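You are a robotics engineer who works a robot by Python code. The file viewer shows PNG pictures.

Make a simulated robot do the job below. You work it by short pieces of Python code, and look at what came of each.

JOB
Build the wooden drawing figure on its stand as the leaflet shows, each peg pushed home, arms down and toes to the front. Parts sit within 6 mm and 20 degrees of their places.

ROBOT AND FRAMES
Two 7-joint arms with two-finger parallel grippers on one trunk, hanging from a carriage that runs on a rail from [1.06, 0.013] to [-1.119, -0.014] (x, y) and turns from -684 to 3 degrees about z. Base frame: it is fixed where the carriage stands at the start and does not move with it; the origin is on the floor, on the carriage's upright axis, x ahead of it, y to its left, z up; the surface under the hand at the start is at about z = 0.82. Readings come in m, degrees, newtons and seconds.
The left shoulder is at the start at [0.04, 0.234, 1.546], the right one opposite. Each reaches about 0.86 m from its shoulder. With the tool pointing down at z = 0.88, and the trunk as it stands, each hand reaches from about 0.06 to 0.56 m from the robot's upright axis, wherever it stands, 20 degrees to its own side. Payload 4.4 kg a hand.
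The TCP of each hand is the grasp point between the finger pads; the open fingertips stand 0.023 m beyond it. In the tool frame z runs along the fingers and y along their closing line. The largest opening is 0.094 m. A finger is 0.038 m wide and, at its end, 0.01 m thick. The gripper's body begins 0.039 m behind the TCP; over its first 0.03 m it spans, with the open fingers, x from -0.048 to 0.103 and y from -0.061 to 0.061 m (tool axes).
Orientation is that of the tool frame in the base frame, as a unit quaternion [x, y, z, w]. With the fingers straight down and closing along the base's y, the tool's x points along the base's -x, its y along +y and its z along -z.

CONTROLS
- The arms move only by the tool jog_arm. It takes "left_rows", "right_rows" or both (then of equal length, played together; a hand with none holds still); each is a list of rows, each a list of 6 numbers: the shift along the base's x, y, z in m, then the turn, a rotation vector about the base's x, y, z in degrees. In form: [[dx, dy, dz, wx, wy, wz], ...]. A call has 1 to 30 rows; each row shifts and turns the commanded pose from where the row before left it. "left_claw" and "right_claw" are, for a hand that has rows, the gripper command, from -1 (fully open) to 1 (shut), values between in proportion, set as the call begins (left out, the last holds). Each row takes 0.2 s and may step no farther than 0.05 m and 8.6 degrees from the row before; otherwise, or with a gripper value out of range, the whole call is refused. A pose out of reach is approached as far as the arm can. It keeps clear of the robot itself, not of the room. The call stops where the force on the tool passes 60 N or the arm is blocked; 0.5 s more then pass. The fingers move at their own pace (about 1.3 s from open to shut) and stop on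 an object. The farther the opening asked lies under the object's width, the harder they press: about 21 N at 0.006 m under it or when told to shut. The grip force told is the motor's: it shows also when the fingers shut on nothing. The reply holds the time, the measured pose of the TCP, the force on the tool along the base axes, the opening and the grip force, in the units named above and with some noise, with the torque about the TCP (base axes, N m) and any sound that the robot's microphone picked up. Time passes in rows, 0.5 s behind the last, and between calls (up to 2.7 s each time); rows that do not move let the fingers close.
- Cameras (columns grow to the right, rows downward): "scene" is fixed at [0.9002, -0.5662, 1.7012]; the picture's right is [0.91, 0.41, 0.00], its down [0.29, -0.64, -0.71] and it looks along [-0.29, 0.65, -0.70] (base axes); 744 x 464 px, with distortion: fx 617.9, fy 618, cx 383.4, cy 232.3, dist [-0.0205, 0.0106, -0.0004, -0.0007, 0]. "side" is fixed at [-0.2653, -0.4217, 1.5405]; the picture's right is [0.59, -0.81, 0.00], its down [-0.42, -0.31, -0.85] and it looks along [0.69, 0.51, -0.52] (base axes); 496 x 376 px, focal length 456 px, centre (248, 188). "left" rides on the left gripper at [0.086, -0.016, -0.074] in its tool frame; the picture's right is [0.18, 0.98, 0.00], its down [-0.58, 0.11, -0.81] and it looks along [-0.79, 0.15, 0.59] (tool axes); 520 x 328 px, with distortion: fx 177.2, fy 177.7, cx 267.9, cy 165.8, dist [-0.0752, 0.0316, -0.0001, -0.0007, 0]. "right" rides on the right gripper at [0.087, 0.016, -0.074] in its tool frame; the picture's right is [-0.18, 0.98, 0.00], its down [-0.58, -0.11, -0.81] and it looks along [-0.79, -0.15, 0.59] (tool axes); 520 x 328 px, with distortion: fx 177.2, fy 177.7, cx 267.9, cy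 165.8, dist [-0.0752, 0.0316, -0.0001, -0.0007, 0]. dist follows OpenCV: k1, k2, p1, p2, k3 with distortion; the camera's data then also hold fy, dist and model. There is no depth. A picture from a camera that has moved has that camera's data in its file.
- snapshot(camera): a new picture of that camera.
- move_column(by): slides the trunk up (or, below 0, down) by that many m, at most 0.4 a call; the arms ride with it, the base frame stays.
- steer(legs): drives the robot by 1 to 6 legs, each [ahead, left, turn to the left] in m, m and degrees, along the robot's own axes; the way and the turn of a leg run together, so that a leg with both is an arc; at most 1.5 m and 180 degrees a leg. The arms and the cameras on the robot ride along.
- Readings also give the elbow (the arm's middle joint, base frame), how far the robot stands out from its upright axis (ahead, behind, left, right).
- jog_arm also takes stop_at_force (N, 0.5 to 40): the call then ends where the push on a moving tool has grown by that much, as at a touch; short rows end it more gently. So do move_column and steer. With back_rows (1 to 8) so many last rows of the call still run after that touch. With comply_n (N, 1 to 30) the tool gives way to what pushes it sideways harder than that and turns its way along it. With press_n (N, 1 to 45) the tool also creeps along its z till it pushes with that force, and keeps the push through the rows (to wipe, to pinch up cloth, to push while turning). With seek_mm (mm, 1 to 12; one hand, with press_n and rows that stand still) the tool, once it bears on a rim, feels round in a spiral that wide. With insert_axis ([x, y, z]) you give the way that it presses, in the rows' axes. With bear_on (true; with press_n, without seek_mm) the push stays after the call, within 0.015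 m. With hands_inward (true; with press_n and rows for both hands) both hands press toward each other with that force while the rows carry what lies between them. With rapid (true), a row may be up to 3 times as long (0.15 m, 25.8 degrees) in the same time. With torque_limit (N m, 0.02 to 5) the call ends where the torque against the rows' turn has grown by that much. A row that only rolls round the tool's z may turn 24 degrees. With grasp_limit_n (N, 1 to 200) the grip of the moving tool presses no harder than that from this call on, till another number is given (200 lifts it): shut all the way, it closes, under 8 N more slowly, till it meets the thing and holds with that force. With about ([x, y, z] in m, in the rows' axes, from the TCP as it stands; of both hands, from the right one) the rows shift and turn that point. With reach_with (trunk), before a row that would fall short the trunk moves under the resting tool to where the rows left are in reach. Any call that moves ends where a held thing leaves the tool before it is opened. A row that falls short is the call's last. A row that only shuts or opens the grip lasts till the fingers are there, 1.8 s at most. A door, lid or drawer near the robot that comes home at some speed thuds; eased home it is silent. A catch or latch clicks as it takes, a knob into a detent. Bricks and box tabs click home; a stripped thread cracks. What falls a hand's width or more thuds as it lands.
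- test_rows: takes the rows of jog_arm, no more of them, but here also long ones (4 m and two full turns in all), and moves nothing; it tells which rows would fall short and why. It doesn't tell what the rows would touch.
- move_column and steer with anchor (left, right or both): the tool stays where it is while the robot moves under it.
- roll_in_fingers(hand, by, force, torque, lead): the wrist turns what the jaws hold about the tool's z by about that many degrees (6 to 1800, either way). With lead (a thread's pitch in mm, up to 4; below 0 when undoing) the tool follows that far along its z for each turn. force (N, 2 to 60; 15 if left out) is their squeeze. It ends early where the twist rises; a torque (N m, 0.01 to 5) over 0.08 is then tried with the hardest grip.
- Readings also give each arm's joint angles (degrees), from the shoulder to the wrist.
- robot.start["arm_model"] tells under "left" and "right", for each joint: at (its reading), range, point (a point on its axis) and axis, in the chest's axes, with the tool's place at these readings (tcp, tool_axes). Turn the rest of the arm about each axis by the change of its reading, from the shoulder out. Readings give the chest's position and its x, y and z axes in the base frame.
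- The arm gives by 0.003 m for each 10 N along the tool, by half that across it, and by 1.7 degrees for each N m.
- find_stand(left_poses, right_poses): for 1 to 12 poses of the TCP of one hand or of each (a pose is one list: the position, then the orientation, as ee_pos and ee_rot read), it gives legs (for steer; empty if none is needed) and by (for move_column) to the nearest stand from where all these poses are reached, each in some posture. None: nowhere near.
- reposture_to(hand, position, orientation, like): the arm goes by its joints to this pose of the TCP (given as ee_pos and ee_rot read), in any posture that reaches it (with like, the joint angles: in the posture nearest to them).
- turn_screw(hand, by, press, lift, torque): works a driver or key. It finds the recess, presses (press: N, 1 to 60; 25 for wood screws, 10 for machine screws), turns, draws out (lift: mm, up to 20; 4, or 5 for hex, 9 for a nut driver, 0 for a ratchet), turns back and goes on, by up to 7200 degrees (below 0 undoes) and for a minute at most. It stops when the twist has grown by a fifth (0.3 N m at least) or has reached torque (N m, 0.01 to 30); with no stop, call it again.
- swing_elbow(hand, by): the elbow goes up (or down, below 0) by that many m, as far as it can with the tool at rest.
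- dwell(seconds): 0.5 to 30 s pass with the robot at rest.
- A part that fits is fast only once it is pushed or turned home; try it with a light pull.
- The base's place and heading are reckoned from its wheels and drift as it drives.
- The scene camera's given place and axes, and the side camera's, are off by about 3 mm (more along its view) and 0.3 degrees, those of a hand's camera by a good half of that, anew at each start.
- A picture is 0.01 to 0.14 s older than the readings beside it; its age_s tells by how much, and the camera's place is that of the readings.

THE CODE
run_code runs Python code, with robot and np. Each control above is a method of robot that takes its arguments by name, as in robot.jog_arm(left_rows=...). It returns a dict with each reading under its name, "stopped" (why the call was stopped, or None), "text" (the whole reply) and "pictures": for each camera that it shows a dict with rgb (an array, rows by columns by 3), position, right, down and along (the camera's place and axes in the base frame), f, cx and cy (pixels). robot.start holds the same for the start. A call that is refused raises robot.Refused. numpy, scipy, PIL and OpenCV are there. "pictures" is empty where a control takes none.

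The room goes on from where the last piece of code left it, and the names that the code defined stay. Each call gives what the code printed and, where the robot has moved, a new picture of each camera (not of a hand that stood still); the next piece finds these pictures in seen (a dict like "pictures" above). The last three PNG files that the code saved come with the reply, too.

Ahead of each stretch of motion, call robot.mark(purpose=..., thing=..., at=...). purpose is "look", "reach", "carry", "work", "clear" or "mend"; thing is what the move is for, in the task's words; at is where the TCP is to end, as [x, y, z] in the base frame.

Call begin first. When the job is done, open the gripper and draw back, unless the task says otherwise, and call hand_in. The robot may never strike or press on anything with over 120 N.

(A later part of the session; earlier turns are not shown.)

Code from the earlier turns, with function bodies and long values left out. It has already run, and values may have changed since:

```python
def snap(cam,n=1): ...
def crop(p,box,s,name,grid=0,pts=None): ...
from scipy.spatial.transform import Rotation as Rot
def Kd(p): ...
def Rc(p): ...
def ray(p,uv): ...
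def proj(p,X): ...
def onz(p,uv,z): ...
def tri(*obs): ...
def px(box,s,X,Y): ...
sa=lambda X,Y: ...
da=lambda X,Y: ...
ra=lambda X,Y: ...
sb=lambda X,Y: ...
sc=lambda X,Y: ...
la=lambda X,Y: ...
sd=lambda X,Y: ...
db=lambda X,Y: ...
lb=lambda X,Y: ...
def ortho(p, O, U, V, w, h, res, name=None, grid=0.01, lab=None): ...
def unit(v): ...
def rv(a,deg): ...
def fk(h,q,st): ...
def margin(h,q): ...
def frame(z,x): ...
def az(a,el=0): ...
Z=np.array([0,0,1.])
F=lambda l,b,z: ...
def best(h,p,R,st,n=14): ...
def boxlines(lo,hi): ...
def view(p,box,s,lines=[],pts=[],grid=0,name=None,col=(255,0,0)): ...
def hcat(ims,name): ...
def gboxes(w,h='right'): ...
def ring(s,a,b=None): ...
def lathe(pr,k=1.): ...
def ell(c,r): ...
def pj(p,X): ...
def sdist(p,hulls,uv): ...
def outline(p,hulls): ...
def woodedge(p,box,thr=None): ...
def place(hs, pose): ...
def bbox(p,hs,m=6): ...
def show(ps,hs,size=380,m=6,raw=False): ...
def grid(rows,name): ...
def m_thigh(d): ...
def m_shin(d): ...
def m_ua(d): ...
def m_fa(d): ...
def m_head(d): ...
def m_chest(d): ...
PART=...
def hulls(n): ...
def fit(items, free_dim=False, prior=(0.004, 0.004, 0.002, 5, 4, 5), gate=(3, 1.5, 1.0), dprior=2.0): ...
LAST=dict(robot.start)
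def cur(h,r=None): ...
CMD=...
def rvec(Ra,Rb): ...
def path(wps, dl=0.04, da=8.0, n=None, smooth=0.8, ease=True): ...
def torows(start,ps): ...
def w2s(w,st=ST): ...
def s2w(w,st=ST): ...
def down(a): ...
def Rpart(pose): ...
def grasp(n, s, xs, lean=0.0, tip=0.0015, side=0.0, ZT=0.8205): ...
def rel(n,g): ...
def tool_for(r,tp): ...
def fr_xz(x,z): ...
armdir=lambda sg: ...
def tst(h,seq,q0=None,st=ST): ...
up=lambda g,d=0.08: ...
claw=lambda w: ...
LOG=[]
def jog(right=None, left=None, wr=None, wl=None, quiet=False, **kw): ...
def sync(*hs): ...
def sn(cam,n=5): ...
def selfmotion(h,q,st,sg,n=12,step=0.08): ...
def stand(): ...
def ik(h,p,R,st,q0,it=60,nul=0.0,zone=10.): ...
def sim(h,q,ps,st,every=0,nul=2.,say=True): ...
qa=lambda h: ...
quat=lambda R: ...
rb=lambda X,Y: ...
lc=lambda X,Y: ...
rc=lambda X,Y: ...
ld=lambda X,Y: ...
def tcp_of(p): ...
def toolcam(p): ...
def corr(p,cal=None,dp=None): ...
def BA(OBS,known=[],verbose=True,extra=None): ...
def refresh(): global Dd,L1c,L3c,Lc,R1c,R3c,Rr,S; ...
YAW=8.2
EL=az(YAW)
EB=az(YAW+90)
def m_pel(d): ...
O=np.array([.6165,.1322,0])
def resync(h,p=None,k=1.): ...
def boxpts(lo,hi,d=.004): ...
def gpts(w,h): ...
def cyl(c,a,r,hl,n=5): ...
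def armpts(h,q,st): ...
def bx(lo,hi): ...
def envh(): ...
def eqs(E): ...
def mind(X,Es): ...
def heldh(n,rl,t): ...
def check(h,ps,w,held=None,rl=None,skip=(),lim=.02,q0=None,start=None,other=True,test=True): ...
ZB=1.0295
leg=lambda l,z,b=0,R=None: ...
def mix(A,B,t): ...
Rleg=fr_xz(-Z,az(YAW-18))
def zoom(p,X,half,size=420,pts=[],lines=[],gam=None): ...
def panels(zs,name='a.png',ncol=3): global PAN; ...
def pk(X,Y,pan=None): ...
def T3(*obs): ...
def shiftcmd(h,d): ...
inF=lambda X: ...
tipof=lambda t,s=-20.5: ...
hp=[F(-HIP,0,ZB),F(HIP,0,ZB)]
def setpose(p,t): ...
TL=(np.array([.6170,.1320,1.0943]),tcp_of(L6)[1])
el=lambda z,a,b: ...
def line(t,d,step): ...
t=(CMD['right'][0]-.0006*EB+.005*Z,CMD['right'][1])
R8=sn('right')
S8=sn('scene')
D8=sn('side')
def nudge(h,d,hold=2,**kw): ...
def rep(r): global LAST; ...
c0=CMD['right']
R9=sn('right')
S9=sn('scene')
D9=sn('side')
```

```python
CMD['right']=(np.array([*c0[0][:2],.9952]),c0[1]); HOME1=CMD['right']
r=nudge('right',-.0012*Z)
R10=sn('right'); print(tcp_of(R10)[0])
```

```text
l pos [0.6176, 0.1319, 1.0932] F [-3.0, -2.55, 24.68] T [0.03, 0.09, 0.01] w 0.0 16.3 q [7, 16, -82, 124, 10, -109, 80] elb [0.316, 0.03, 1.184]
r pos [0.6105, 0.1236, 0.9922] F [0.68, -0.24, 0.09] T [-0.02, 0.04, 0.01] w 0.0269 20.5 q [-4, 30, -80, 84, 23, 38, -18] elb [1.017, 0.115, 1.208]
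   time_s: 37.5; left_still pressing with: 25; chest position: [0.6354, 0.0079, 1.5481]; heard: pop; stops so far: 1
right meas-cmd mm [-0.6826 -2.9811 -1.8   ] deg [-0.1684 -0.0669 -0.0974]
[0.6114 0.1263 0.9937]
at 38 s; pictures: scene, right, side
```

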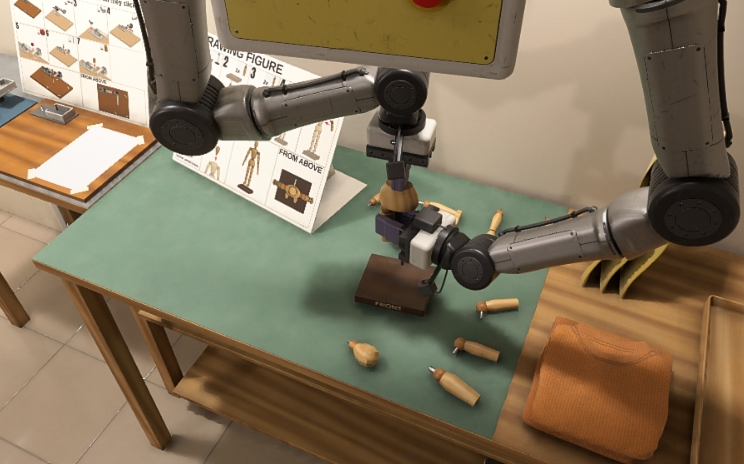

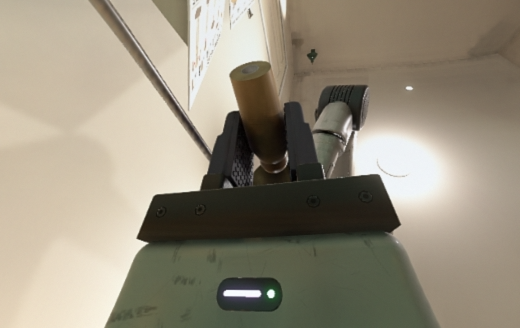

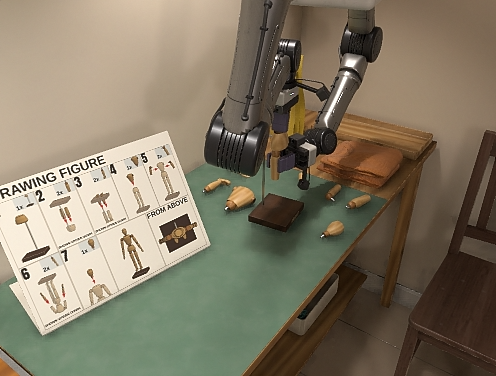

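```python
robot.mark(purpose='mend',thing='first thigh, drawn clear and pressed home again',at=HOME1[0].tolist())
c=CMD['right']; lo=(HOME1[0]-.014*Z,c[1])
r=jog(right=line(c,lo[0]-c[0],.007)+[lo]+line(lo,.011*Z,.004)+[(lo[0]+.011*Z,c[1])]*2)
robot.mark(purpose='work',thing='first thigh, peg pressed home',at=HOME1[0].tolist())
r=jog(right=[CMD['right']]*6,press_n=16,insert_axis=[0,0,1])
R11=sn('right'); print(tcp_of(R11)[0])
```

```text
l pos [0.6176, 0.132, 1.0932] F [-3.21, -2.64, 24.29] T [0.06, 0.09, 0.02] w 0.0 17.2 q [7, 16, -82, 124, 10, -109, 80] elb [0.316, 0.03, 1.184]
r pos [0.6105, 0.1249, 0.99] F [0.78, 0.1, -0.35] T [-0.03, -0.01, -0.01] w 0.0269 20.9 q [-4, 30, -80, 84, 23, 38, -18] elb [1.015, 0.113, 1.206]
   time_s: 39.2; left_still pressing with: 25; chest position: [0.6354, 0.008, 1.5481]; stops so far: 1
right meas-cmd mm [-0.6826 -1.6811 -2.2   ] deg [-0.2491 -0.06   -0.0166]
l pos [0.6176, 0.132, 1.0932] F [-2.92, -2.08, 24.0] T [0.06, 0.09, -0.03] w 0.0 16.6 q [7, 16, -82, 124, 10, -109, 80] elb [0.316, 0.03, 1.184]
r pos [0.6116, 0.125, 1.0003] F [-0.15, -0.13, -9.41] T [-0.04, -0.13, -0.03] w 0.0269 20.6 q [-5, 31, -80, 87, 23, 36, -18] elb [1.024, 0.11, 1.211]
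   time_s: 40.6; left_still pressing with: 25; chest position: [0.6354, 0.0079, 1.5481]; heard: snap; stops so far: 1
right meas-cmd mm [ 0.4174 -1.5811  8.1   ] deg [-0.1961 -0.3898 -0.0974]
[0.6113 0.1252 1.0011]
at 41 s; pictures: scene, right, side
```

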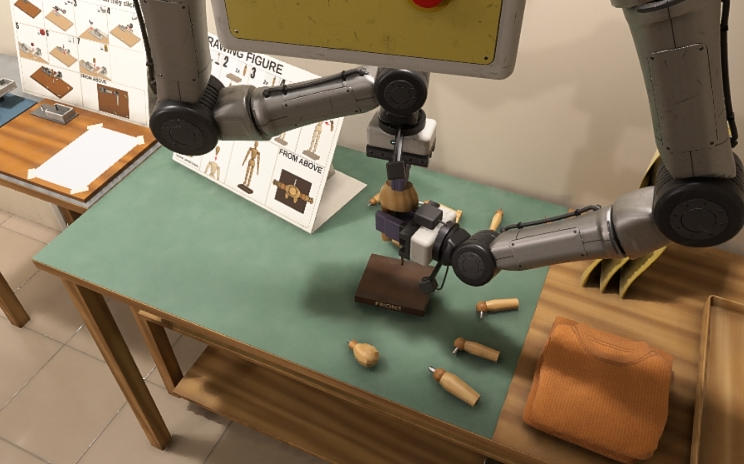

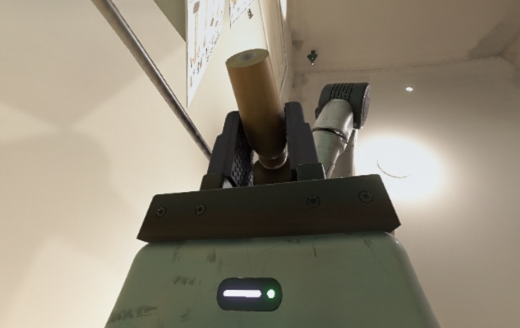

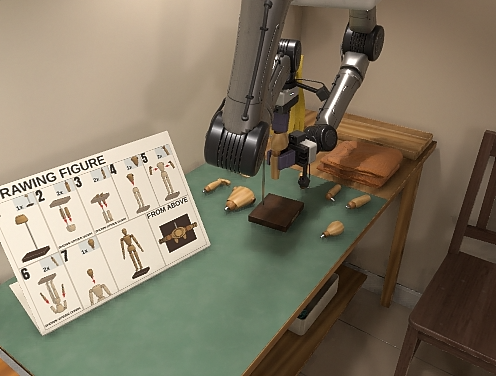

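```python
CMD['right']=(np.array([.6112,.1257,1.001]),CMD['right'][1])
robot.mark(purpose='work',thing='first thigh, light pull',at=(CMD['right'][0]-.001*Z).tolist())
r=robot.dwell(seconds=0.6); rep(r)
def pull(h,d,target=1.5,step=.0003,nmax=10):
    # small steps along d until the part pulls back with target N
    d=unit(d)
    for i in range(nmax):
        f=-np.array(LAST.get(h+'_mean force'))@d
        if f>target: print('HOLDS',f); return True
        r=nudge(h,d*step*(2 if f<-4 else 1),hold=2)
        if 'pop' in r['text']: print('POP'); return False
pull('right',-Z)
R12=sn('right');S12=sn('scene');D12=sn('side'); print(tcp_of(R12)[0])
panels([zoom(R12,F(-.02,0,1.0),65),zoom(S12,F(0,0,1.0),35),zoom(D12,F(0,0,1.0),25)])
```

```text
l pos [0.6176, 0.132, 1.0932] F [-3.05, -2.15, 24.23] T [0.06, 0.08, 0.0] w 0.0 16.0 q [7, 16, -82, 124, 10, -109, 80] elb [0.316, 0.03, 1.184]
r pos [0.6116, 0.1249, 1.0003] F [0.74, 0.23, -12.14] T [-0.01, -0.19, -0.02] w 0.0269 21.0 q [-5, 31, -80, 87, 23, 36, -18] elb [1.024, 0.11, 1.211]
   time_s: 41.2; left_still pressing with: 25; chest position: [0.6354, 0.0079, 1.5481]; stops so far: 1
l pos [0.6176, 0.132, 1.0932] F [-4.51, -2.75, 24.62] T [0.06, 0.08, -0.01] w 0.0 16.3 q [7, 16, -82, 124, 10, -109, 80] elb [0.316, 0.03, 1.184]
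r pos [0.6116, 0.1249, 1.0003] F [3.25, 1.02, -7.75] T [-0.05, -0.11, -0.01] w 0.0269 21.0 q [-5, 31, -80, 87, 23, 36, -18] elb [1.023, 0.112, 1.21]
   time_s: 41.9; left_still pressing with: 25; chest position: [0.6356, 0.008, 1.5481]; stops so far: 1
right meas-cmd mm [ 0.4 -0.8 -0.1] deg [-0.1961 -0.3898 -0.0974]
l pos [0.6176, 0.132, 1.0932] F [-3.86, -2.32, 24.55] T [0.01, 0.09, 0.03] w 0.0 16.4 q [7, 16, -82, 124, 10, -109, 80] elb [0.316, 0.03, 1.184]
r pos [0.6116, 0.1249, 1.0003] F [3.08, 1.14, -7.51] T [-0.05, -0.13, -0.04] w 0.0269 20.5 q [-5, 31, -80, 87, 23, 36, -18] elb [1.023, 0.112, 1.21]
   time_s: 42.6; left_still pressing with: 25; chest position: [0.6355, 0.008, 1.5481]; stops so far: 1
right meas-cmd mm [ 0.4 -0.8  0.5] deg [-0.1961 -0.3898 -0.0974]
l pos [0.6176, 0.132, 1.0932] F [-3.73, -1.65, 24.87] T [0.05, 0.1, 0.04] w 0.0 17.2 q [7, 16, -82, 124, 10, -109, 80] elb [0.316, 0.03, 1.184]
r pos [0.6116, 0.125, 1.0002] F [2.86, -1.29, -4.65] T [0.01, -0.14, -0.02] w 0.0269 21.1 q [-5, 31, -80, 87, 23, 36, -18] elb [1.023, 0.112, 1.21]
   time_s: 43.3; left_still pressing with: 25; chest position: [0.6355, 0.0078, 1.5481]; stops so far: 1
right meas-cmd mm [ 0.4 -0.7  1. ] deg [-0.1822 -0.2283 -0.2588]
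l pos [0.6176, 0.132, 1.0932] F [-3.2, -2.55, 24.82] T [0.06, 0.05, 0.04] w 0.0 16.6 q [7, 16, -82, 124, 10, -109, 80] elb [0.316, 0.03, 1.184]
r pos [0.6116, 0.125, 1.0002] F [2.78, -0.89, -2.25] T [-0.02, -0.04, -0.03] w 0.0269 20.7 q [-5, 31, -80, 86, 23, 37, -18] elb [1.022, 0.114, 1.211]
   time_s: 44.0; left_still pressing with: 25; chest position: [0.6355, 0.0079, 1.5482]; stops so far: 1
right meas-cmd mm [ 0.4 -0.7  1.6] deg [-0.0738  0.0877 -0.0166]
l pos [0.6176, 0.132, 1.0932] F [-3.99, -2.44, 24.76] T [0.02, 0.05, -0.01] w 0.0 16.5 q [7, 16, -82, 124, 10, -109, 80] elb [0.316, 0.03, 1.184]
r pos [0.6116, 0.125, 1.0001] F [3.07, -0.34, 1.59] T [0.01, -0.02, -0.04] w 0.0269 21.1 q [-5, 31, -80, 86, 23, 37, -18] elb [1.022, 0.114, 1.211]
   time_s: 44.7; left_still pressing with: 25; chest position: [0.6355, 0.0079, 1.5482]; stops so far: 1
right meas-cmd mm [ 0.4 -0.7  1.8] deg [-0.0738  0.0876 -0.1781]
HOLDS 1.59
[0.6122 0.1256 1.0016]
at 45 s; pictures: scene, right, side, a.png
```

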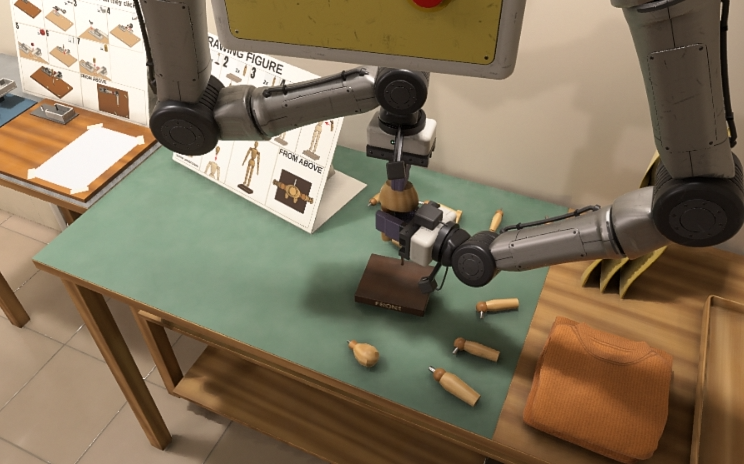

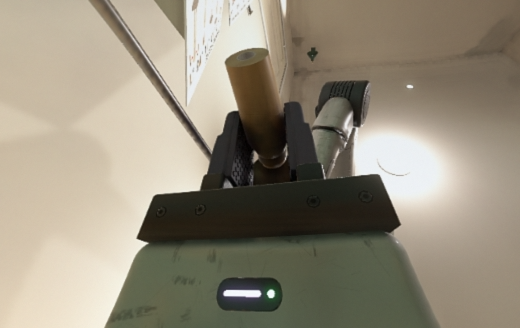

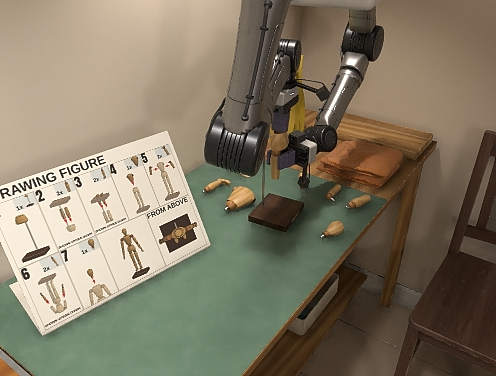

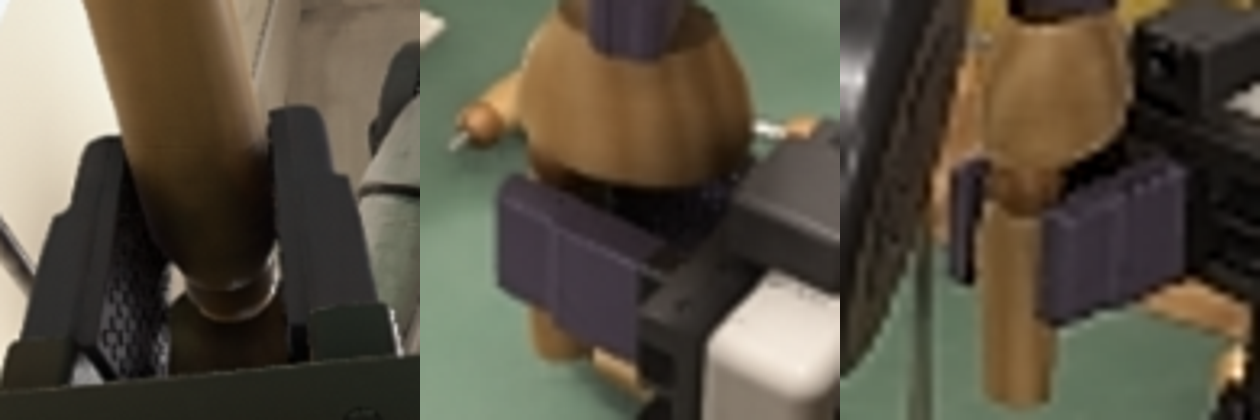

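```python
_rep=rep
def rep(r,short=None):
    global LAST
    if not SHORT: return _rep(r)
    LAST={**LAST,**{k:v for k,v in r.items() if k!='pictures'}}; LOG.append({k:v for k,v in r.items() if k!='pictures'}); h=SHORT
    print(h[0],r[h+'_ee_pos'],'F',r.get(h+'_mean force',r[h+'_contact_force']),'T',r[h+'_ft_torque'],r[h+'_grip_width'],r.get('heard'),r['stopped'])
SHORT='right'
pull('right',-Z,target=6.5,step=.00025,nmax=8)
SHORT=None
```

```text
r [0.6116, 0.125, 1.0001] F [2.91, 0.13, 0.95] T [0.0, -0.06, -0.02] 0.0269 None None
right meas-cmd mm [ 0.4  -0.7   2.05] deg [-0.1407  0.256  -0.0974]
r [0.6116, 0.125, 1.0001] F [3.59, -0.31, 0.76] T [-0.03, -0.02, -0.05] 0.0269 None None
right meas-cmd mm [ 0.4 -0.7  2.3] deg [-0.06    0.2491 -0.0166]
r [0.6116, 0.125, 1.0001] F [2.91, -0.52, 1.29] T [0.0, -0.01, 0.0] 0.0269 None None
right meas-cmd mm [ 0.4  -0.7   2.55] deg [-0.06    0.2491 -0.1781]
r [0.6116, 0.125, 1.0001] F [3.12, -0.56, 1.1] T [0.01, -0.01, 0.01] 0.0269 None None
right meas-cmd mm [ 0.4 -0.7  2.8] deg [-0.1407  0.256  -0.0974]
r [0.6116, 0.125, 1.0001] F [3.78, -1.6, 0.84] T [0.03, 0.03, -0.01] 0.0269 None None
right meas-cmd mm [ 0.4  -0.7   3.05] deg [-0.1407  0.256  -0.0974]
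r [0.6116, 0.125, 1.0001] F [3.5, -1.58, 1.17] T [0.02, -0.02, -0.05] 0.0269 None None
right meas-cmd mm [ 0.4 -0.7  3.3] deg [-0.1407  0.256  -0.0974]
r [0.6116, 0.125, 1.0001] F [3.81, -1.51, 1.07] T [0.03, -0.01, -0.03] 0.0269 None None
right meas-cmd mm [ 0.4  -0.7   3.55] deg [-0.06    0.2491 -0.0166]
r [0.6116, 0.125, 1.0001] F [5.02, 0.21, 5.16] T [0.02, 0.06, 0.0] 0.0269 None None
right meas-cmd mm [ 0.4 -0.7  3.8] deg [-0.1269  0.4175 -0.0974]
at 50 s; pictures: scene, right, side
```

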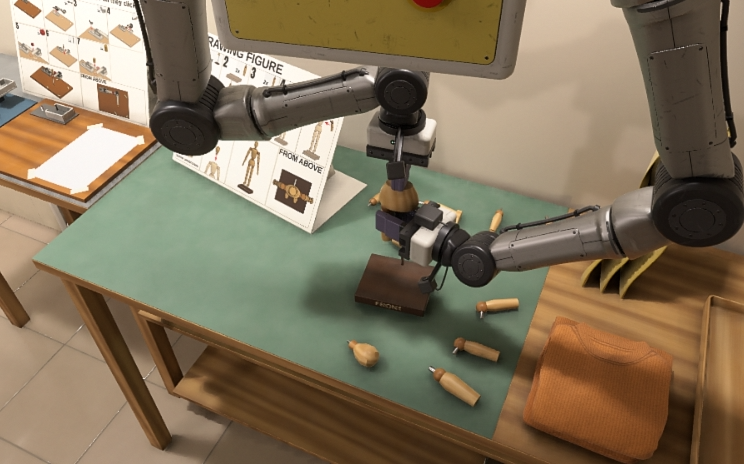

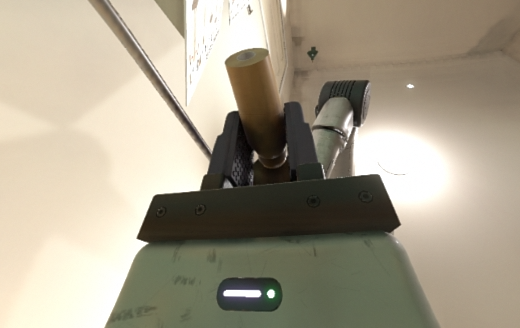

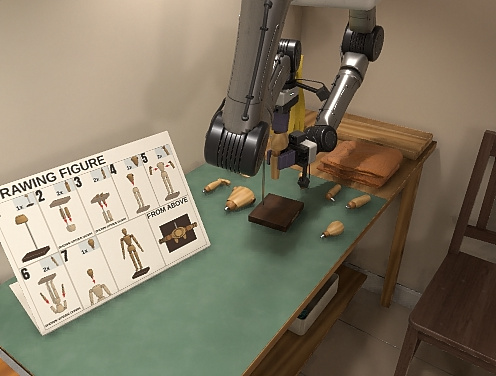

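```python
def setpart(n,p,R):
    a=R[:,0]; el=np.degrees(np.arcsin(np.clip(a[2],-1,1))); A=np.degrees(np.arctan2(a[1],a[0])) if abs(el)<89.99 else 0.
    R0_=Rpart([0,0,0,A,el,0]); M=R0_.T@R; PART[n][1]=np.r_[p,A,el,np.degrees(np.arctan2(M[2,1],M[1,1]))]
setpart('thB',F(-.02,0,1.0205),Rleg)
gA=grasp('thA',30,1,0,ZT=0.821)
c=CMD['right']; bk=-c[1][:,2]
p0=[(c[0]+.001*Z,c[1])]*3
ps=p0+path([p0[-1],(c[0]+.06*bk-.006*Z,c[1]),(np.array([.745,.03,.96]),mix(c[1],gA[1],.6)),up(gA,.04)])
Q=check('right',ps,.044)
```

```text
right n 17 end [-55.   3. -16.  95. -14. -39. -40.] elbow [ 0.9271 -0.183   1.3087] min margin 11 err 0.0
  clear: finger-thB 6.5@0, body-pel 7.1@0, finger-rod 9.7@0, finger-pel 11.9@0
   every row is in reach
at 50 s; pictures: scene, side
```

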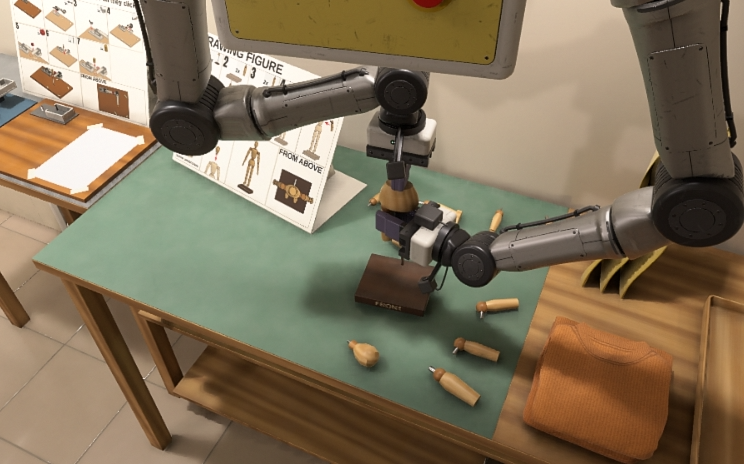

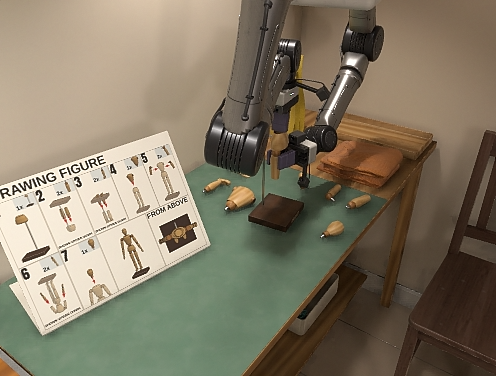

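```python
out=(c[0]+.05*bk-.004*Z,c[1])
robot.mark(purpose='clear',thing='first thigh',at=out[0].tolist())
r=jog(right=[c],wr=.044)
r=jog(right=path([c,out],dl=.025))
R13=sn('right',8);S13=sn('scene');D13=sn('side');L13=sn('left'); print(tcp_of(R13)[0]-CMD['right'][0]); C13=CMD['right']
hs=hulls('thB')+hulls('pel')[:1]
panels([zoom(R13,F(-.01,0,.99),70,size=620,pts=hp,gam=.7),zoom(S13,F(0,0,1.0),45,size=620,lines=outline(corr(S13),hs)),zoom(D13,F(0,0,1.0),31,size=620,lines=outline(corr(D13),hs)),zoom(R13,F(-.01,0,.99),70,size=620,lines=outline(corr(R13),hs),gam=.7)],ncol=2)
```

```text
l pos [0.6176, 0.132, 1.0932] F [-2.59, -2.31, 24.31] T [0.08, 0.08, 0.01] w 0.0 16.4 q [7, 16, -82, 124, 10, -108, 80] elb [0.316, 0.03, 1.184]
r pos [0.6102, 0.1254, 1.0004] F [1.0, -0.14, -0.7] T [-0.01, -0.01, 0.01] w 0.0436 0.1 q [-5, 30, -80, 86, 23, 37, -18] elb [1.02, 0.112, 1.21]
   time_s: 52.0; left_still pressing with: 25; chest position: [0.6353, 0.008, 1.5481]; stops so far: 1
right meas-cmd mm [-1.  -0.3  4.1] deg [-0.0531  0.33   -0.1851]
l pos [0.6176, 0.1321, 1.0932] F [-1.7, -2.4, 23.6] T [0.07, 0.08, 0.04] w 0.0 16.4 q [7, 16, -82, 124, 10, -108, 80] elb [0.316, 0.03, 1.184]
r pos [0.6589, 0.1169, 0.9937] F [-0.1, -0.2, 0.5] T [0.02, -0.02, 0.02] w 0.0436 0.0 q [-6, 35, -80, 86, 22, 42, -17] elb [1.047, 0.109, 1.226]
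   time_s: 53.1; left_still pressing with: 25; chest position: [0.6353, 0.008, 1.5481]; stops so far: 1
right meas-cmd mm [-1.5704 -0.2895  1.4   ] deg [-0.1269  0.4175 -0.0974]
[-0.     -0.0007  0.0039]
at 53 s; pictures: scene, right, side, a.png
```

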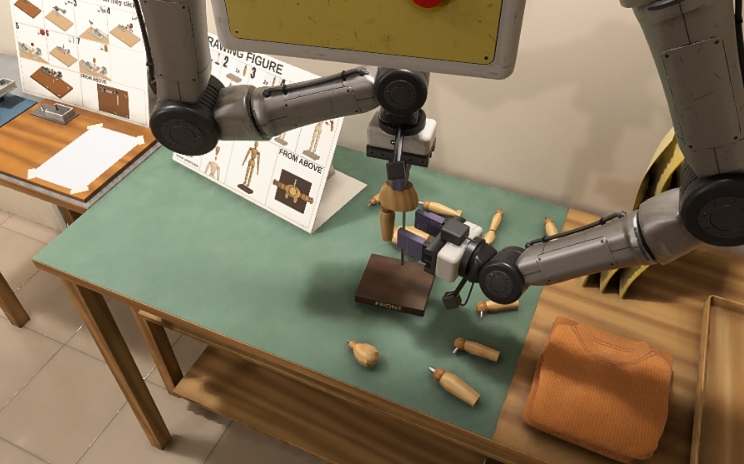

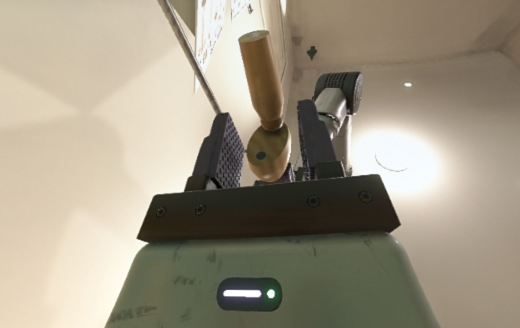

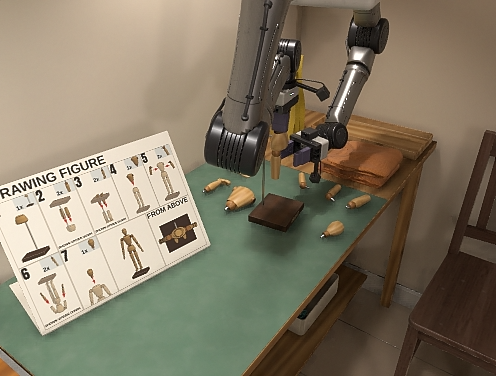

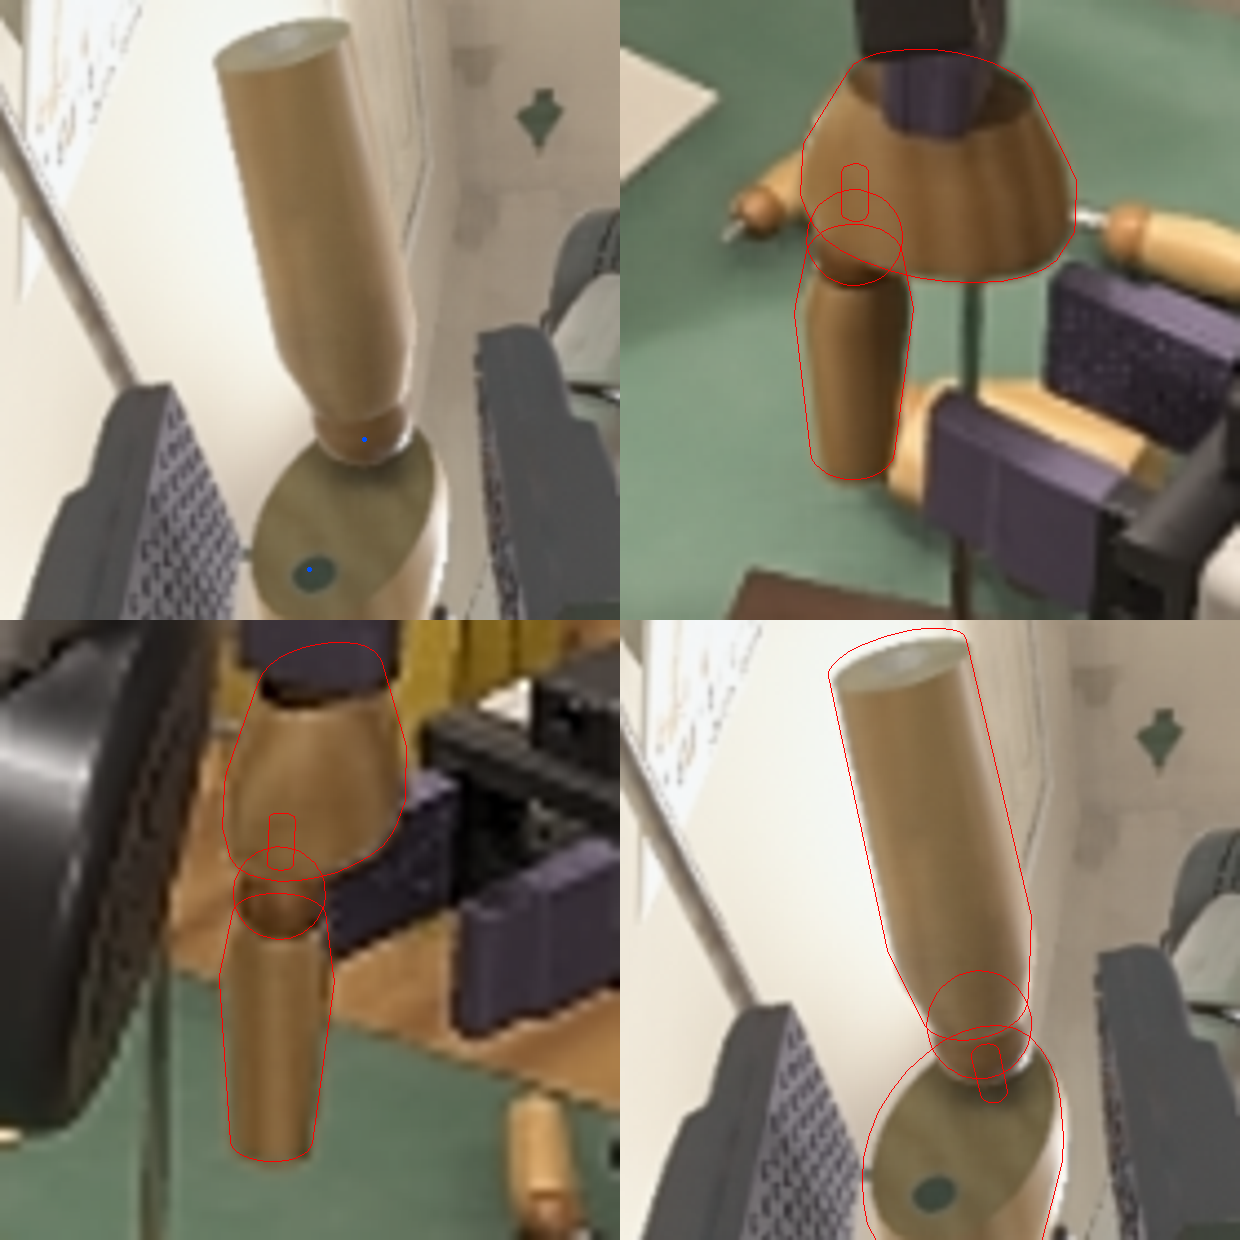

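```python
shiftcmd('right',[-.6,-.5,2.4]); setpose(R13,(CMD['right'][0],tcp_of(R13)[1]))
print('far hole',inF(onz(corr(R13),pk(314,574)[1],ZB)))
X,e=T3(pk(283,44),pk(852,454),pk(272,1143)); print('knee',inF(X),e)
c=CMD['right']
ps=path([c,(np.array([.745,.03,.96]),mix(c[1],gA[1],.6)),up(gA,.035)])
robot.mark(purpose='reach',thing='second thigh',at=gA[0].tolist())
r=jog(right=ps)
OFF={'right':[],'left':[]}
def look(h,n=6,k=0.):
    p=sn(h,n); a,A=cur(h); b,B=tcp_of(p); d=(a+b)/2-CMD[h][0]; dr=(rvec(CMD[h][1],A)+rvec(CMD[h][1],B))/2
    print(h,'offset mm',np.round(d*1000,1),'deg',np.round(dr,2)); OFF[h].append(d)
    if k:
        CMD[h]=(CMD[h][0]+k*d,Rot.from_rotvec(np.radians(k*dr)).as_matrix()@CMD[h][1]); setpose(p,(CMD[h][0]+.3*(1-k)*d,mix(A,B,.5)))
    else: setpose(p,((a+b)/2,mix(A,B,.5)))
    return p
R14=look('right',k=.5)
grid([show([corr(R14)],hulls('thA'),500,15,True)],'a.png')
```

```text
far hole [  18.3604   -0.3027 1029.5   ]
knee [-20.0105  -0.6236 948.8044] [np.float64(0.2), np.float64(0.3), np.float64(0.3)]
l pos [0.6177, 0.1321, 1.0932] F [-3.0, -2.6, 24.6] T [0.06, 0.1, 0.05] w 0.0 16.4 q [7, 16, -82, 124, 10, -108, 80] elb [0.316, 0.028, 1.184]
r pos [0.7889, -0.0303, 0.8811] F [-0.5, -0.4, 0.5] T [-0.02, 0.01, 0.03] w 0.0436 0.0 q [-54, 4, -17, 94, -15, -39, -38] elb [0.929, -0.178, 1.303]
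   time_s: 56.1; left_still pressing with: 25; chest position: [0.6353, 0.008, 1.5484]; stops so far: 1
right meas-cmd mm [ 0.3335 -0.4054 -0.5299] deg [-0.0152  0.0598 -0.107 ]
right offset mm [-0.1  0.4  0.1] deg [ 0.02  0.03 -0.11]
at 56 s; pictures: scene, right, side, a.png
```

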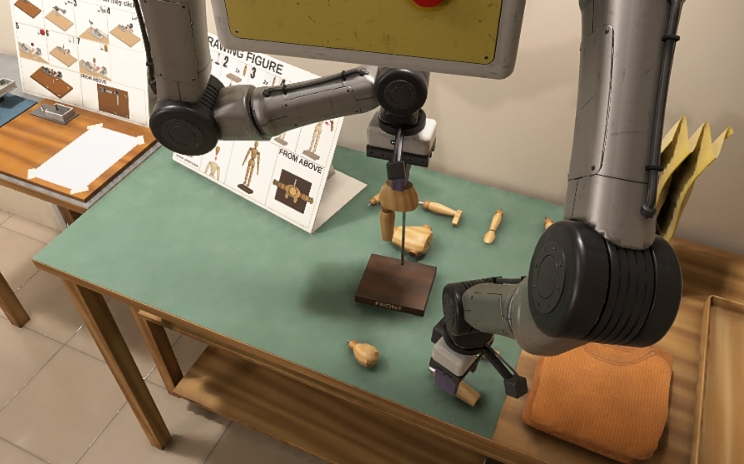

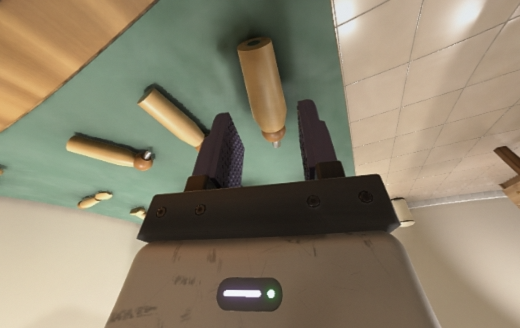

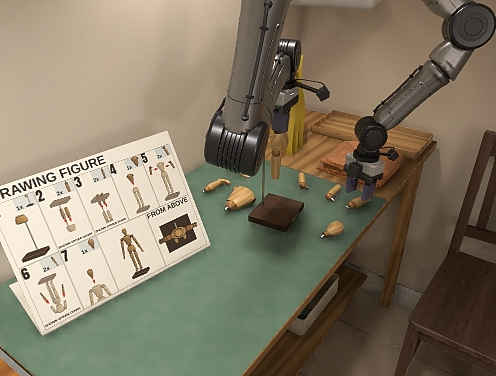

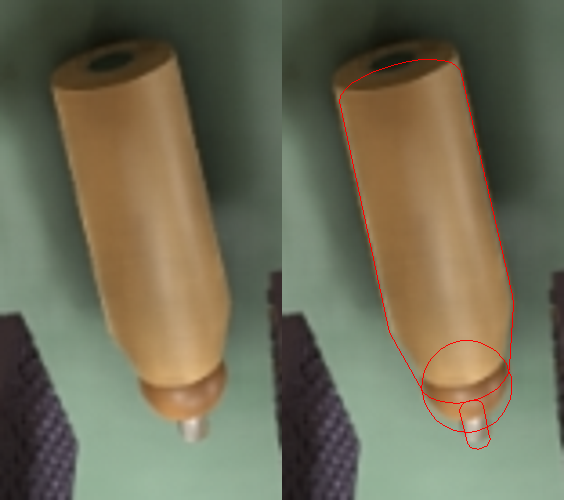

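```python
O=O-.0007*EL-.0004*EB; HIP=.0192
PART['thA'][1][:3]+=.0012*az(-14.6)-.0007*Z
r=jog(right=path([CMD['right'],gA],dl=.02)); r=jog(right=[gA],wr=0)
RL=rel('thA',gA); RL=(RL[0]*[1,0,1],np.diag([1.,-1,-1])); print(RL[0])
t1=leg(.042,ZB-.0205-.008,-.010)
ps=path([gA,up(gA,.04),(np.array([.75,.03,.95]),mix(gA[1],t1[1],.4)),(t1[0]+.025*az(YAW-30),mix(gA[1],t1[1],.9)),t1])
Q=check('right',ps,.027,'thA',RL)
_=check('right',path([t1,leg(HIP,ZB-.0205-.006),leg(HIP,ZB-.005)]),.044,'thA',RL,q0=Q[-1],start=t1)
assert .024<LAST['right_grip_width']<.03
robot.mark(purpose='carry',thing='second thigh',at=leg(HIP,ZB-.027)[0].tolist())
r=jog(right=ps)
R15=look('right',k=.4);L15=sn('left');S15=sn('scene');D15=sn('side');setpose(L15,TL)
a=tipof(CMD['right'])
panels([zoom(L15,a,15,pts=[a]),zoom(S15,a,15,pts=[a]),zoom(D15,a,15,pts=[a]),zoom(R15,a,21,pts=[a]),zoom(R15,tipof(CMD['right'],72),25,pts=[tipof(CMD['right'],72)]),zoom(S15,tipof(CMD['right'],40),30,lines=outline(corr(S15),heldh('thA',RL,CMD['right'])))])
```

```text
l pos [0.6177, 0.1321, 1.0932] F [-2.2, -1.9, 23.5] T [0.03, 0.09, 0.03] w 0.0 16.1 q [7, 16, -82, 124, 10, -108, 80] elb [0.316, 0.028, 1.184]
r pos [0.7886, -0.03, 0.8463] F [-0.6, 0.8, -0.5] T [-0.01, 0.01, -0.02] w 0.0436 0.0 q [-50, 3, -17, 85, -15, -35, -38] elb [0.925, -0.16, 1.285]
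   time_s: 57.1; left_still pressing with: 25; chest position: [0.6353, 0.008, 1.5484]; stops so far: 1
right meas-cmd mm [ 0.0335 -0.1054 -0.3299] deg [ 0.1093  0.1593 -0.2238]
l pos [0.6177, 0.1321, 1.0932] F [-2.58, -2.03, 24.27] T [0.08, 0.07, 0.07] w 0.0 16.5 q [7, 16, -82, 124, 10, -108, 80] elb [0.316, 0.028, 1.184]
r pos [0.7889, -0.0305, 0.8464] F [0.11, -0.25, 0.21] T [0.02, -0.01, -0.03] w 0.0267 20.6 q [-50, 3, -17, 85, -15, -35, -38] elb [0.923, -0.16, 1.285]
   time_s: 58.3; left_still pressing with: 25; chest position: [0.6353, 0.008, 1.5484]; stops so far: 1
right meas-cmd mm [ 0.3335 -0.6054 -0.2299] deg [ 0.1093  0.1593 -0.2238]
[-0.0288 -0.      0.0132]
right n 13 end [ -2.  35. -85.  80.  25.  47. -17.] elbow [1.0399 0.1277 1.2223] min margin 12 err 0.0
  clear: part-table 8.5@0, finger-table 11.3@0, part-pel 11.7@12, arm-sweater 48.4@12
   every row is in reach
right n 2 end [ -2.  35. -84.  86.  27.  41. -19.] elbow [1.041  0.1298 1.2232] min margin 57 err 0.0
  clear: part-pel -15.7@1, part-thB 10.3@1, finger-pel 13.5@1, finger-thB 14.6@1, part-rod 17.6@1, finger-rod 18.5@1
l pos [0.6177, 0.1322, 1.0932] F [-2.8, -1.9, 24.7] T [0.07, 0.11, 0.03] w 0.0 16.9 q [7, 16, -82, 124, 10, -108, 80] elb [0.316, 0.031, 1.185]
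r pos [0.6701, 0.1259, 0.9703] F [-0.7, -0.2, -0.3] T [0.01, -0.03, 0.02] w 0.0267 21.3 q [-3, 34, -84, 80, 25, 47, -17] elb [1.04, 0.126, 1.221]
   time_s: 61.4; left_still pressing with: 25; chest position: [0.6353, 0.008, 1.5483]; stops so far: 1
right meas-cmd mm [-1.8074  0.3566 -1.9433] deg [-0.2492 -0.06    0.1448]
right offset mm [-1.4  0.5 -0.7] deg [-0.25 -0.06  0.03]
at 61 s; pictures: scene, right, side, a.png
```

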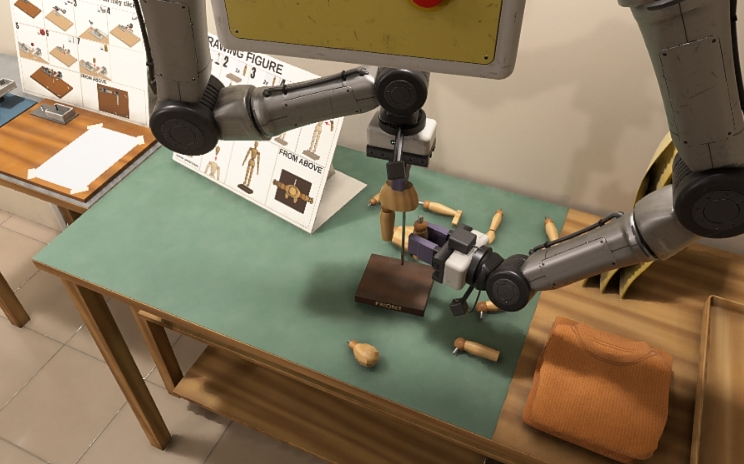

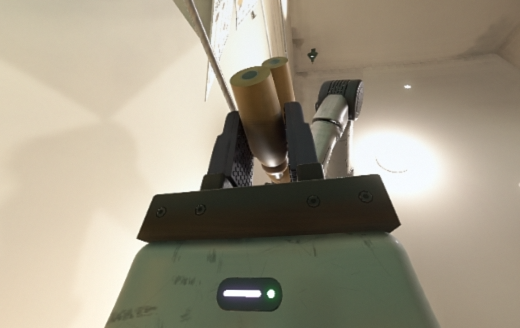

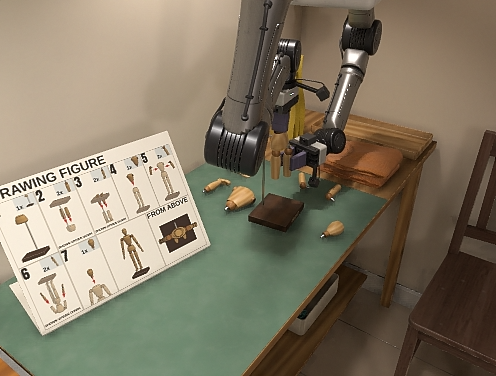

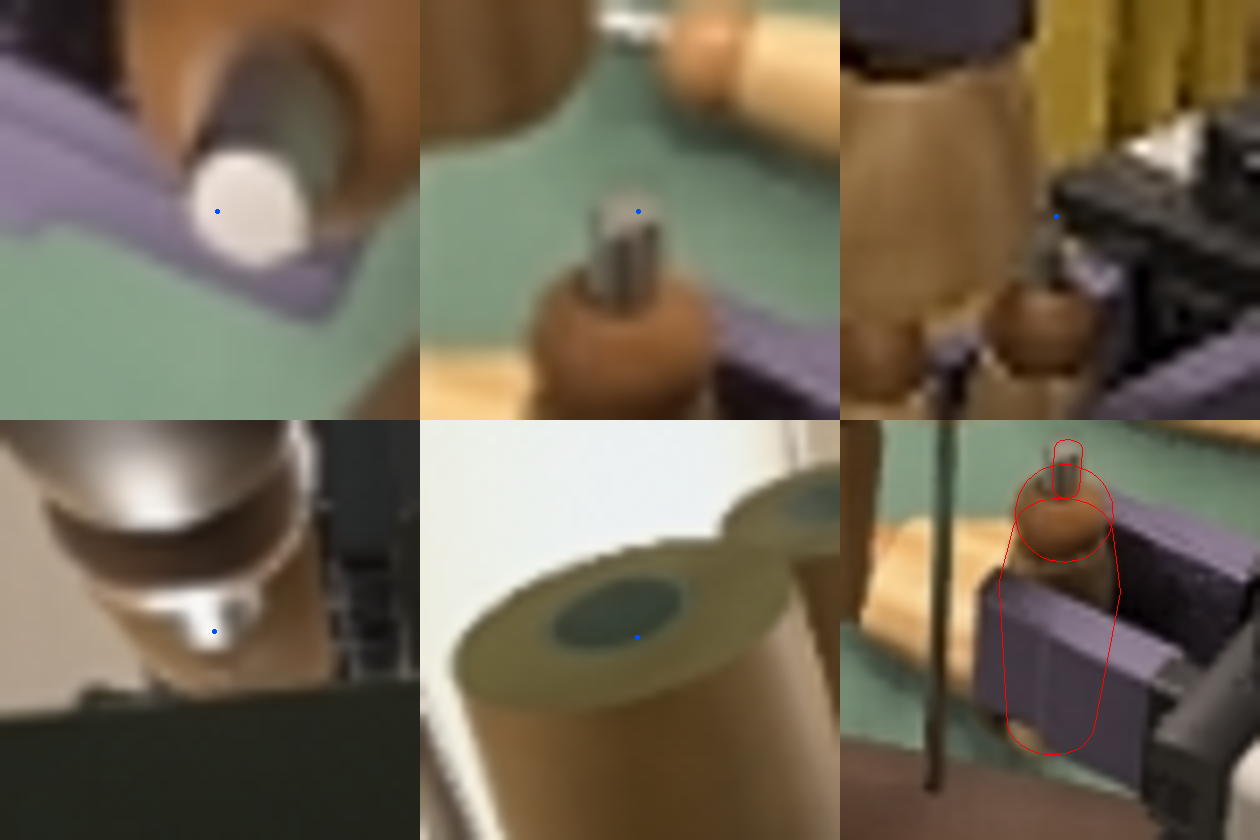

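```python
X,e=T3(pk(249,209),pk(629,210),pk(1048,222),pk(214,627)); print(inF(X),e,inF(a))
c=CMD['right']; t=(c[0]+F(HIP,0,ZB-.006)-X,c[1])
r=jog(right=path([c,t],dl=.015))
robot.mark(purpose='work',thing='second thigh, peg into the hip',at=(t[0]+.016*Z).tolist())
r=jog(right=line(t,.013*Z,.002),stop_at_force=4)
R16=look('right');S16=sn('scene');D16=sn('side')
panels([zoom(R16,F(.02,0,1.03),21,gam=.7),zoom(S16,F(0,0,1.0),35),zoom(D16,F(0,0,1.0),25)])
```

```text
[  40.2071   -9.2598 1020.7445] [np.float64(0.7), np.float64(0.1), np.float64(0.7), np.float64(0.9)] [  41.4799   -9.628  1021.2147]
l pos [0.6177, 0.1322, 1.0932] F [-3.0, -1.2, 23.1] T [0.02, 0.1, -0.02] w 0.0 16.5 q [7, 16, -82, 124, 10, -108, 80] elb [0.316, 0.03, 1.183]
r pos [0.6482, 0.132, 0.9749] F [0.3, 0.7, -0.3] T [0.01, 0.0, -0.02] w 0.0267 21.4 q [-2, 33, -84, 81, 25, 44, -17] elb [1.029, 0.126, 1.217]
   time_s: 62.5; left_still pressing with: 25; chest position: [0.6353, 0.008, 1.5482]; stops so far: 1
right meas-cmd mm [-1.0463  0.0784  0.1774] deg [-0.0669 -0.0445 -0.1083]
l pos [0.6178, 0.1322, 1.0932] F [-3.2, -1.6, 24.0] T [0.01, 0.05, 0.0] w 0.0 16.3 q [7, 16, -82, 124, 10, -108, 80] elb [0.316, 0.03, 1.183]
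r pos [0.6491, 0.1317, 0.9874] F [-0.4, 0.3, 0.3] T [0.01, 0.01, -0.01] w 0.0267 21.6 q [-2, 34, -85, 84, 27, 42, -19] elb [1.04, 0.131, 1.222]
   time_s: 64.3; left_still pressing with: 25; chest position: [0.6354, 0.008, 1.5483]; stops so far: 1
right meas-cmd mm [-0.1463 -0.2216 -0.3226] deg [-0.0669 -0.0445 -0.1083]
right offset mm [0.  0.4 0.6] deg [-0.13 -0.15 -0.12]
at 64 s; pictures: scene, right, side, a.png
```

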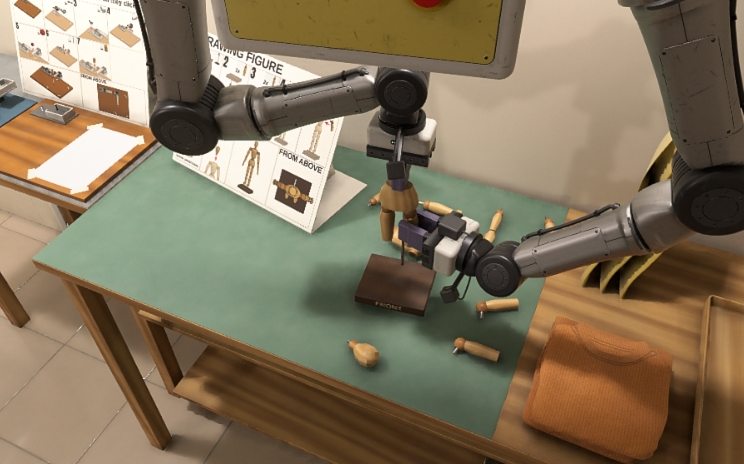

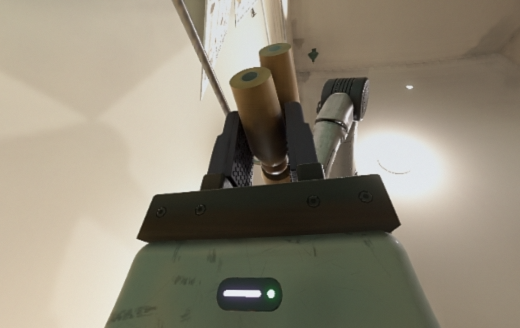

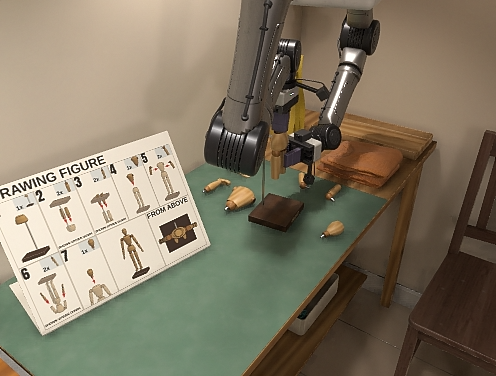

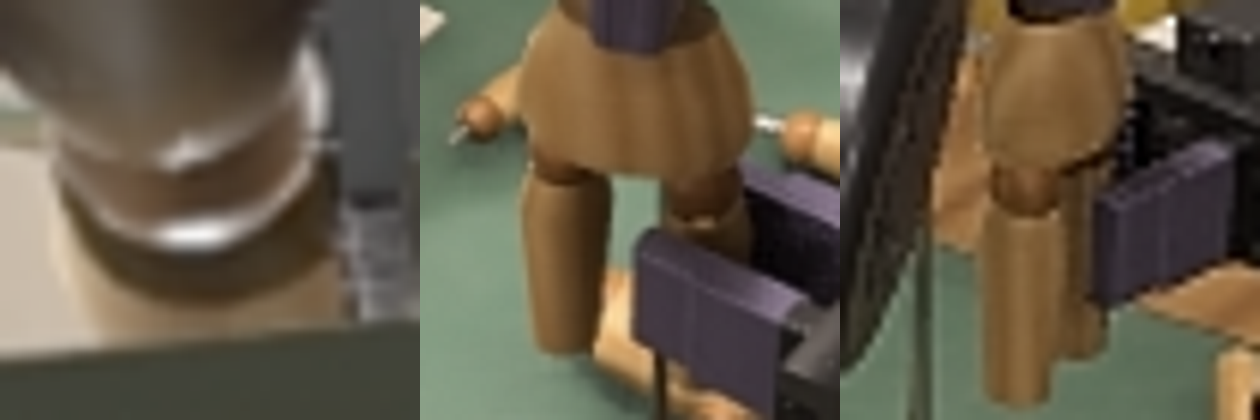

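```python
def adopt(h,axis=None):
    p=sn(h,1); a=(cur(h)[0]+tcp_of(p)[0])/2; CMD[h]=(a,CMD[h][1]); print('  at',inF(a))
r=jog(right=[CMD['right']]*7,press_n=14,insert_axis=[0,0,1]); adopt('right')
if 'snap' in r['text']:
    robot.mark(purpose='work',thing='second thigh, light pull',at=CMD['right'][0].tolist())
    r=jog(right=[CMD['right']]*5,press_n=4,insert_axis=[0,0,-1]); adopt('right')
```

```text
l pos [0.6178, 0.1322, 1.0932] F [-1.44, -1.31, 23.55] T [0.05, 0.08, 0.0] w 0.0 17.0 q [7, 16, -82, 124, 10, -108, 80] elb [0.315, 0.033, 1.184]
r pos [0.6497, 0.1314, 0.9956] F [-2.26, -0.44, -9.27] T [-0.02, -0.19, 0.05] w 0.0267 21.0 q [-2, 35, -84, 86, 27, 41, -20] elb [1.042, 0.13, 1.225]
   time_s: 65.9; left_still pressing with: 25; chest position: [0.6352, 0.0079, 1.5482]; heard: snap; stops so far: 1
right meas-cmd mm [ 0.4537 -0.5216  7.8774] deg [ 0.0139 -0.0513 -0.0275]
  at [ 33.1085  -5.326  995.7487]
l pos [0.6178, 0.1322, 1.0932] F [-1.9, -1.41, 24.39] T [0.06, 0.09, 0.01] w 0.0 16.7 q [7, 16, -82, 124, 10, -108, 80] elb [0.315, 0.033, 1.184]
r pos [0.6497, 0.1313, 0.9889] F [-0.68, -1.12, -1.68] T [0.05, -0.06, 0.02] w 0.0267 20.7 q [-2, 34, -84, 84, 27, 43, -19] elb [1.039, 0.13, 1.22]
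   time_s: 67.2; left_still pressing with: 25; chest position: [0.6353, 0.0079, 1.5483]; heard: pop; stops so far: 1
right meas-cmd mm [ 0.3061  0.1451 -6.8487] deg [0.1222 0.2648 0.053 ]
  at [ 33.5831  -4.7058 989.2243]
at 67 s; pictures: scene, right, side
```

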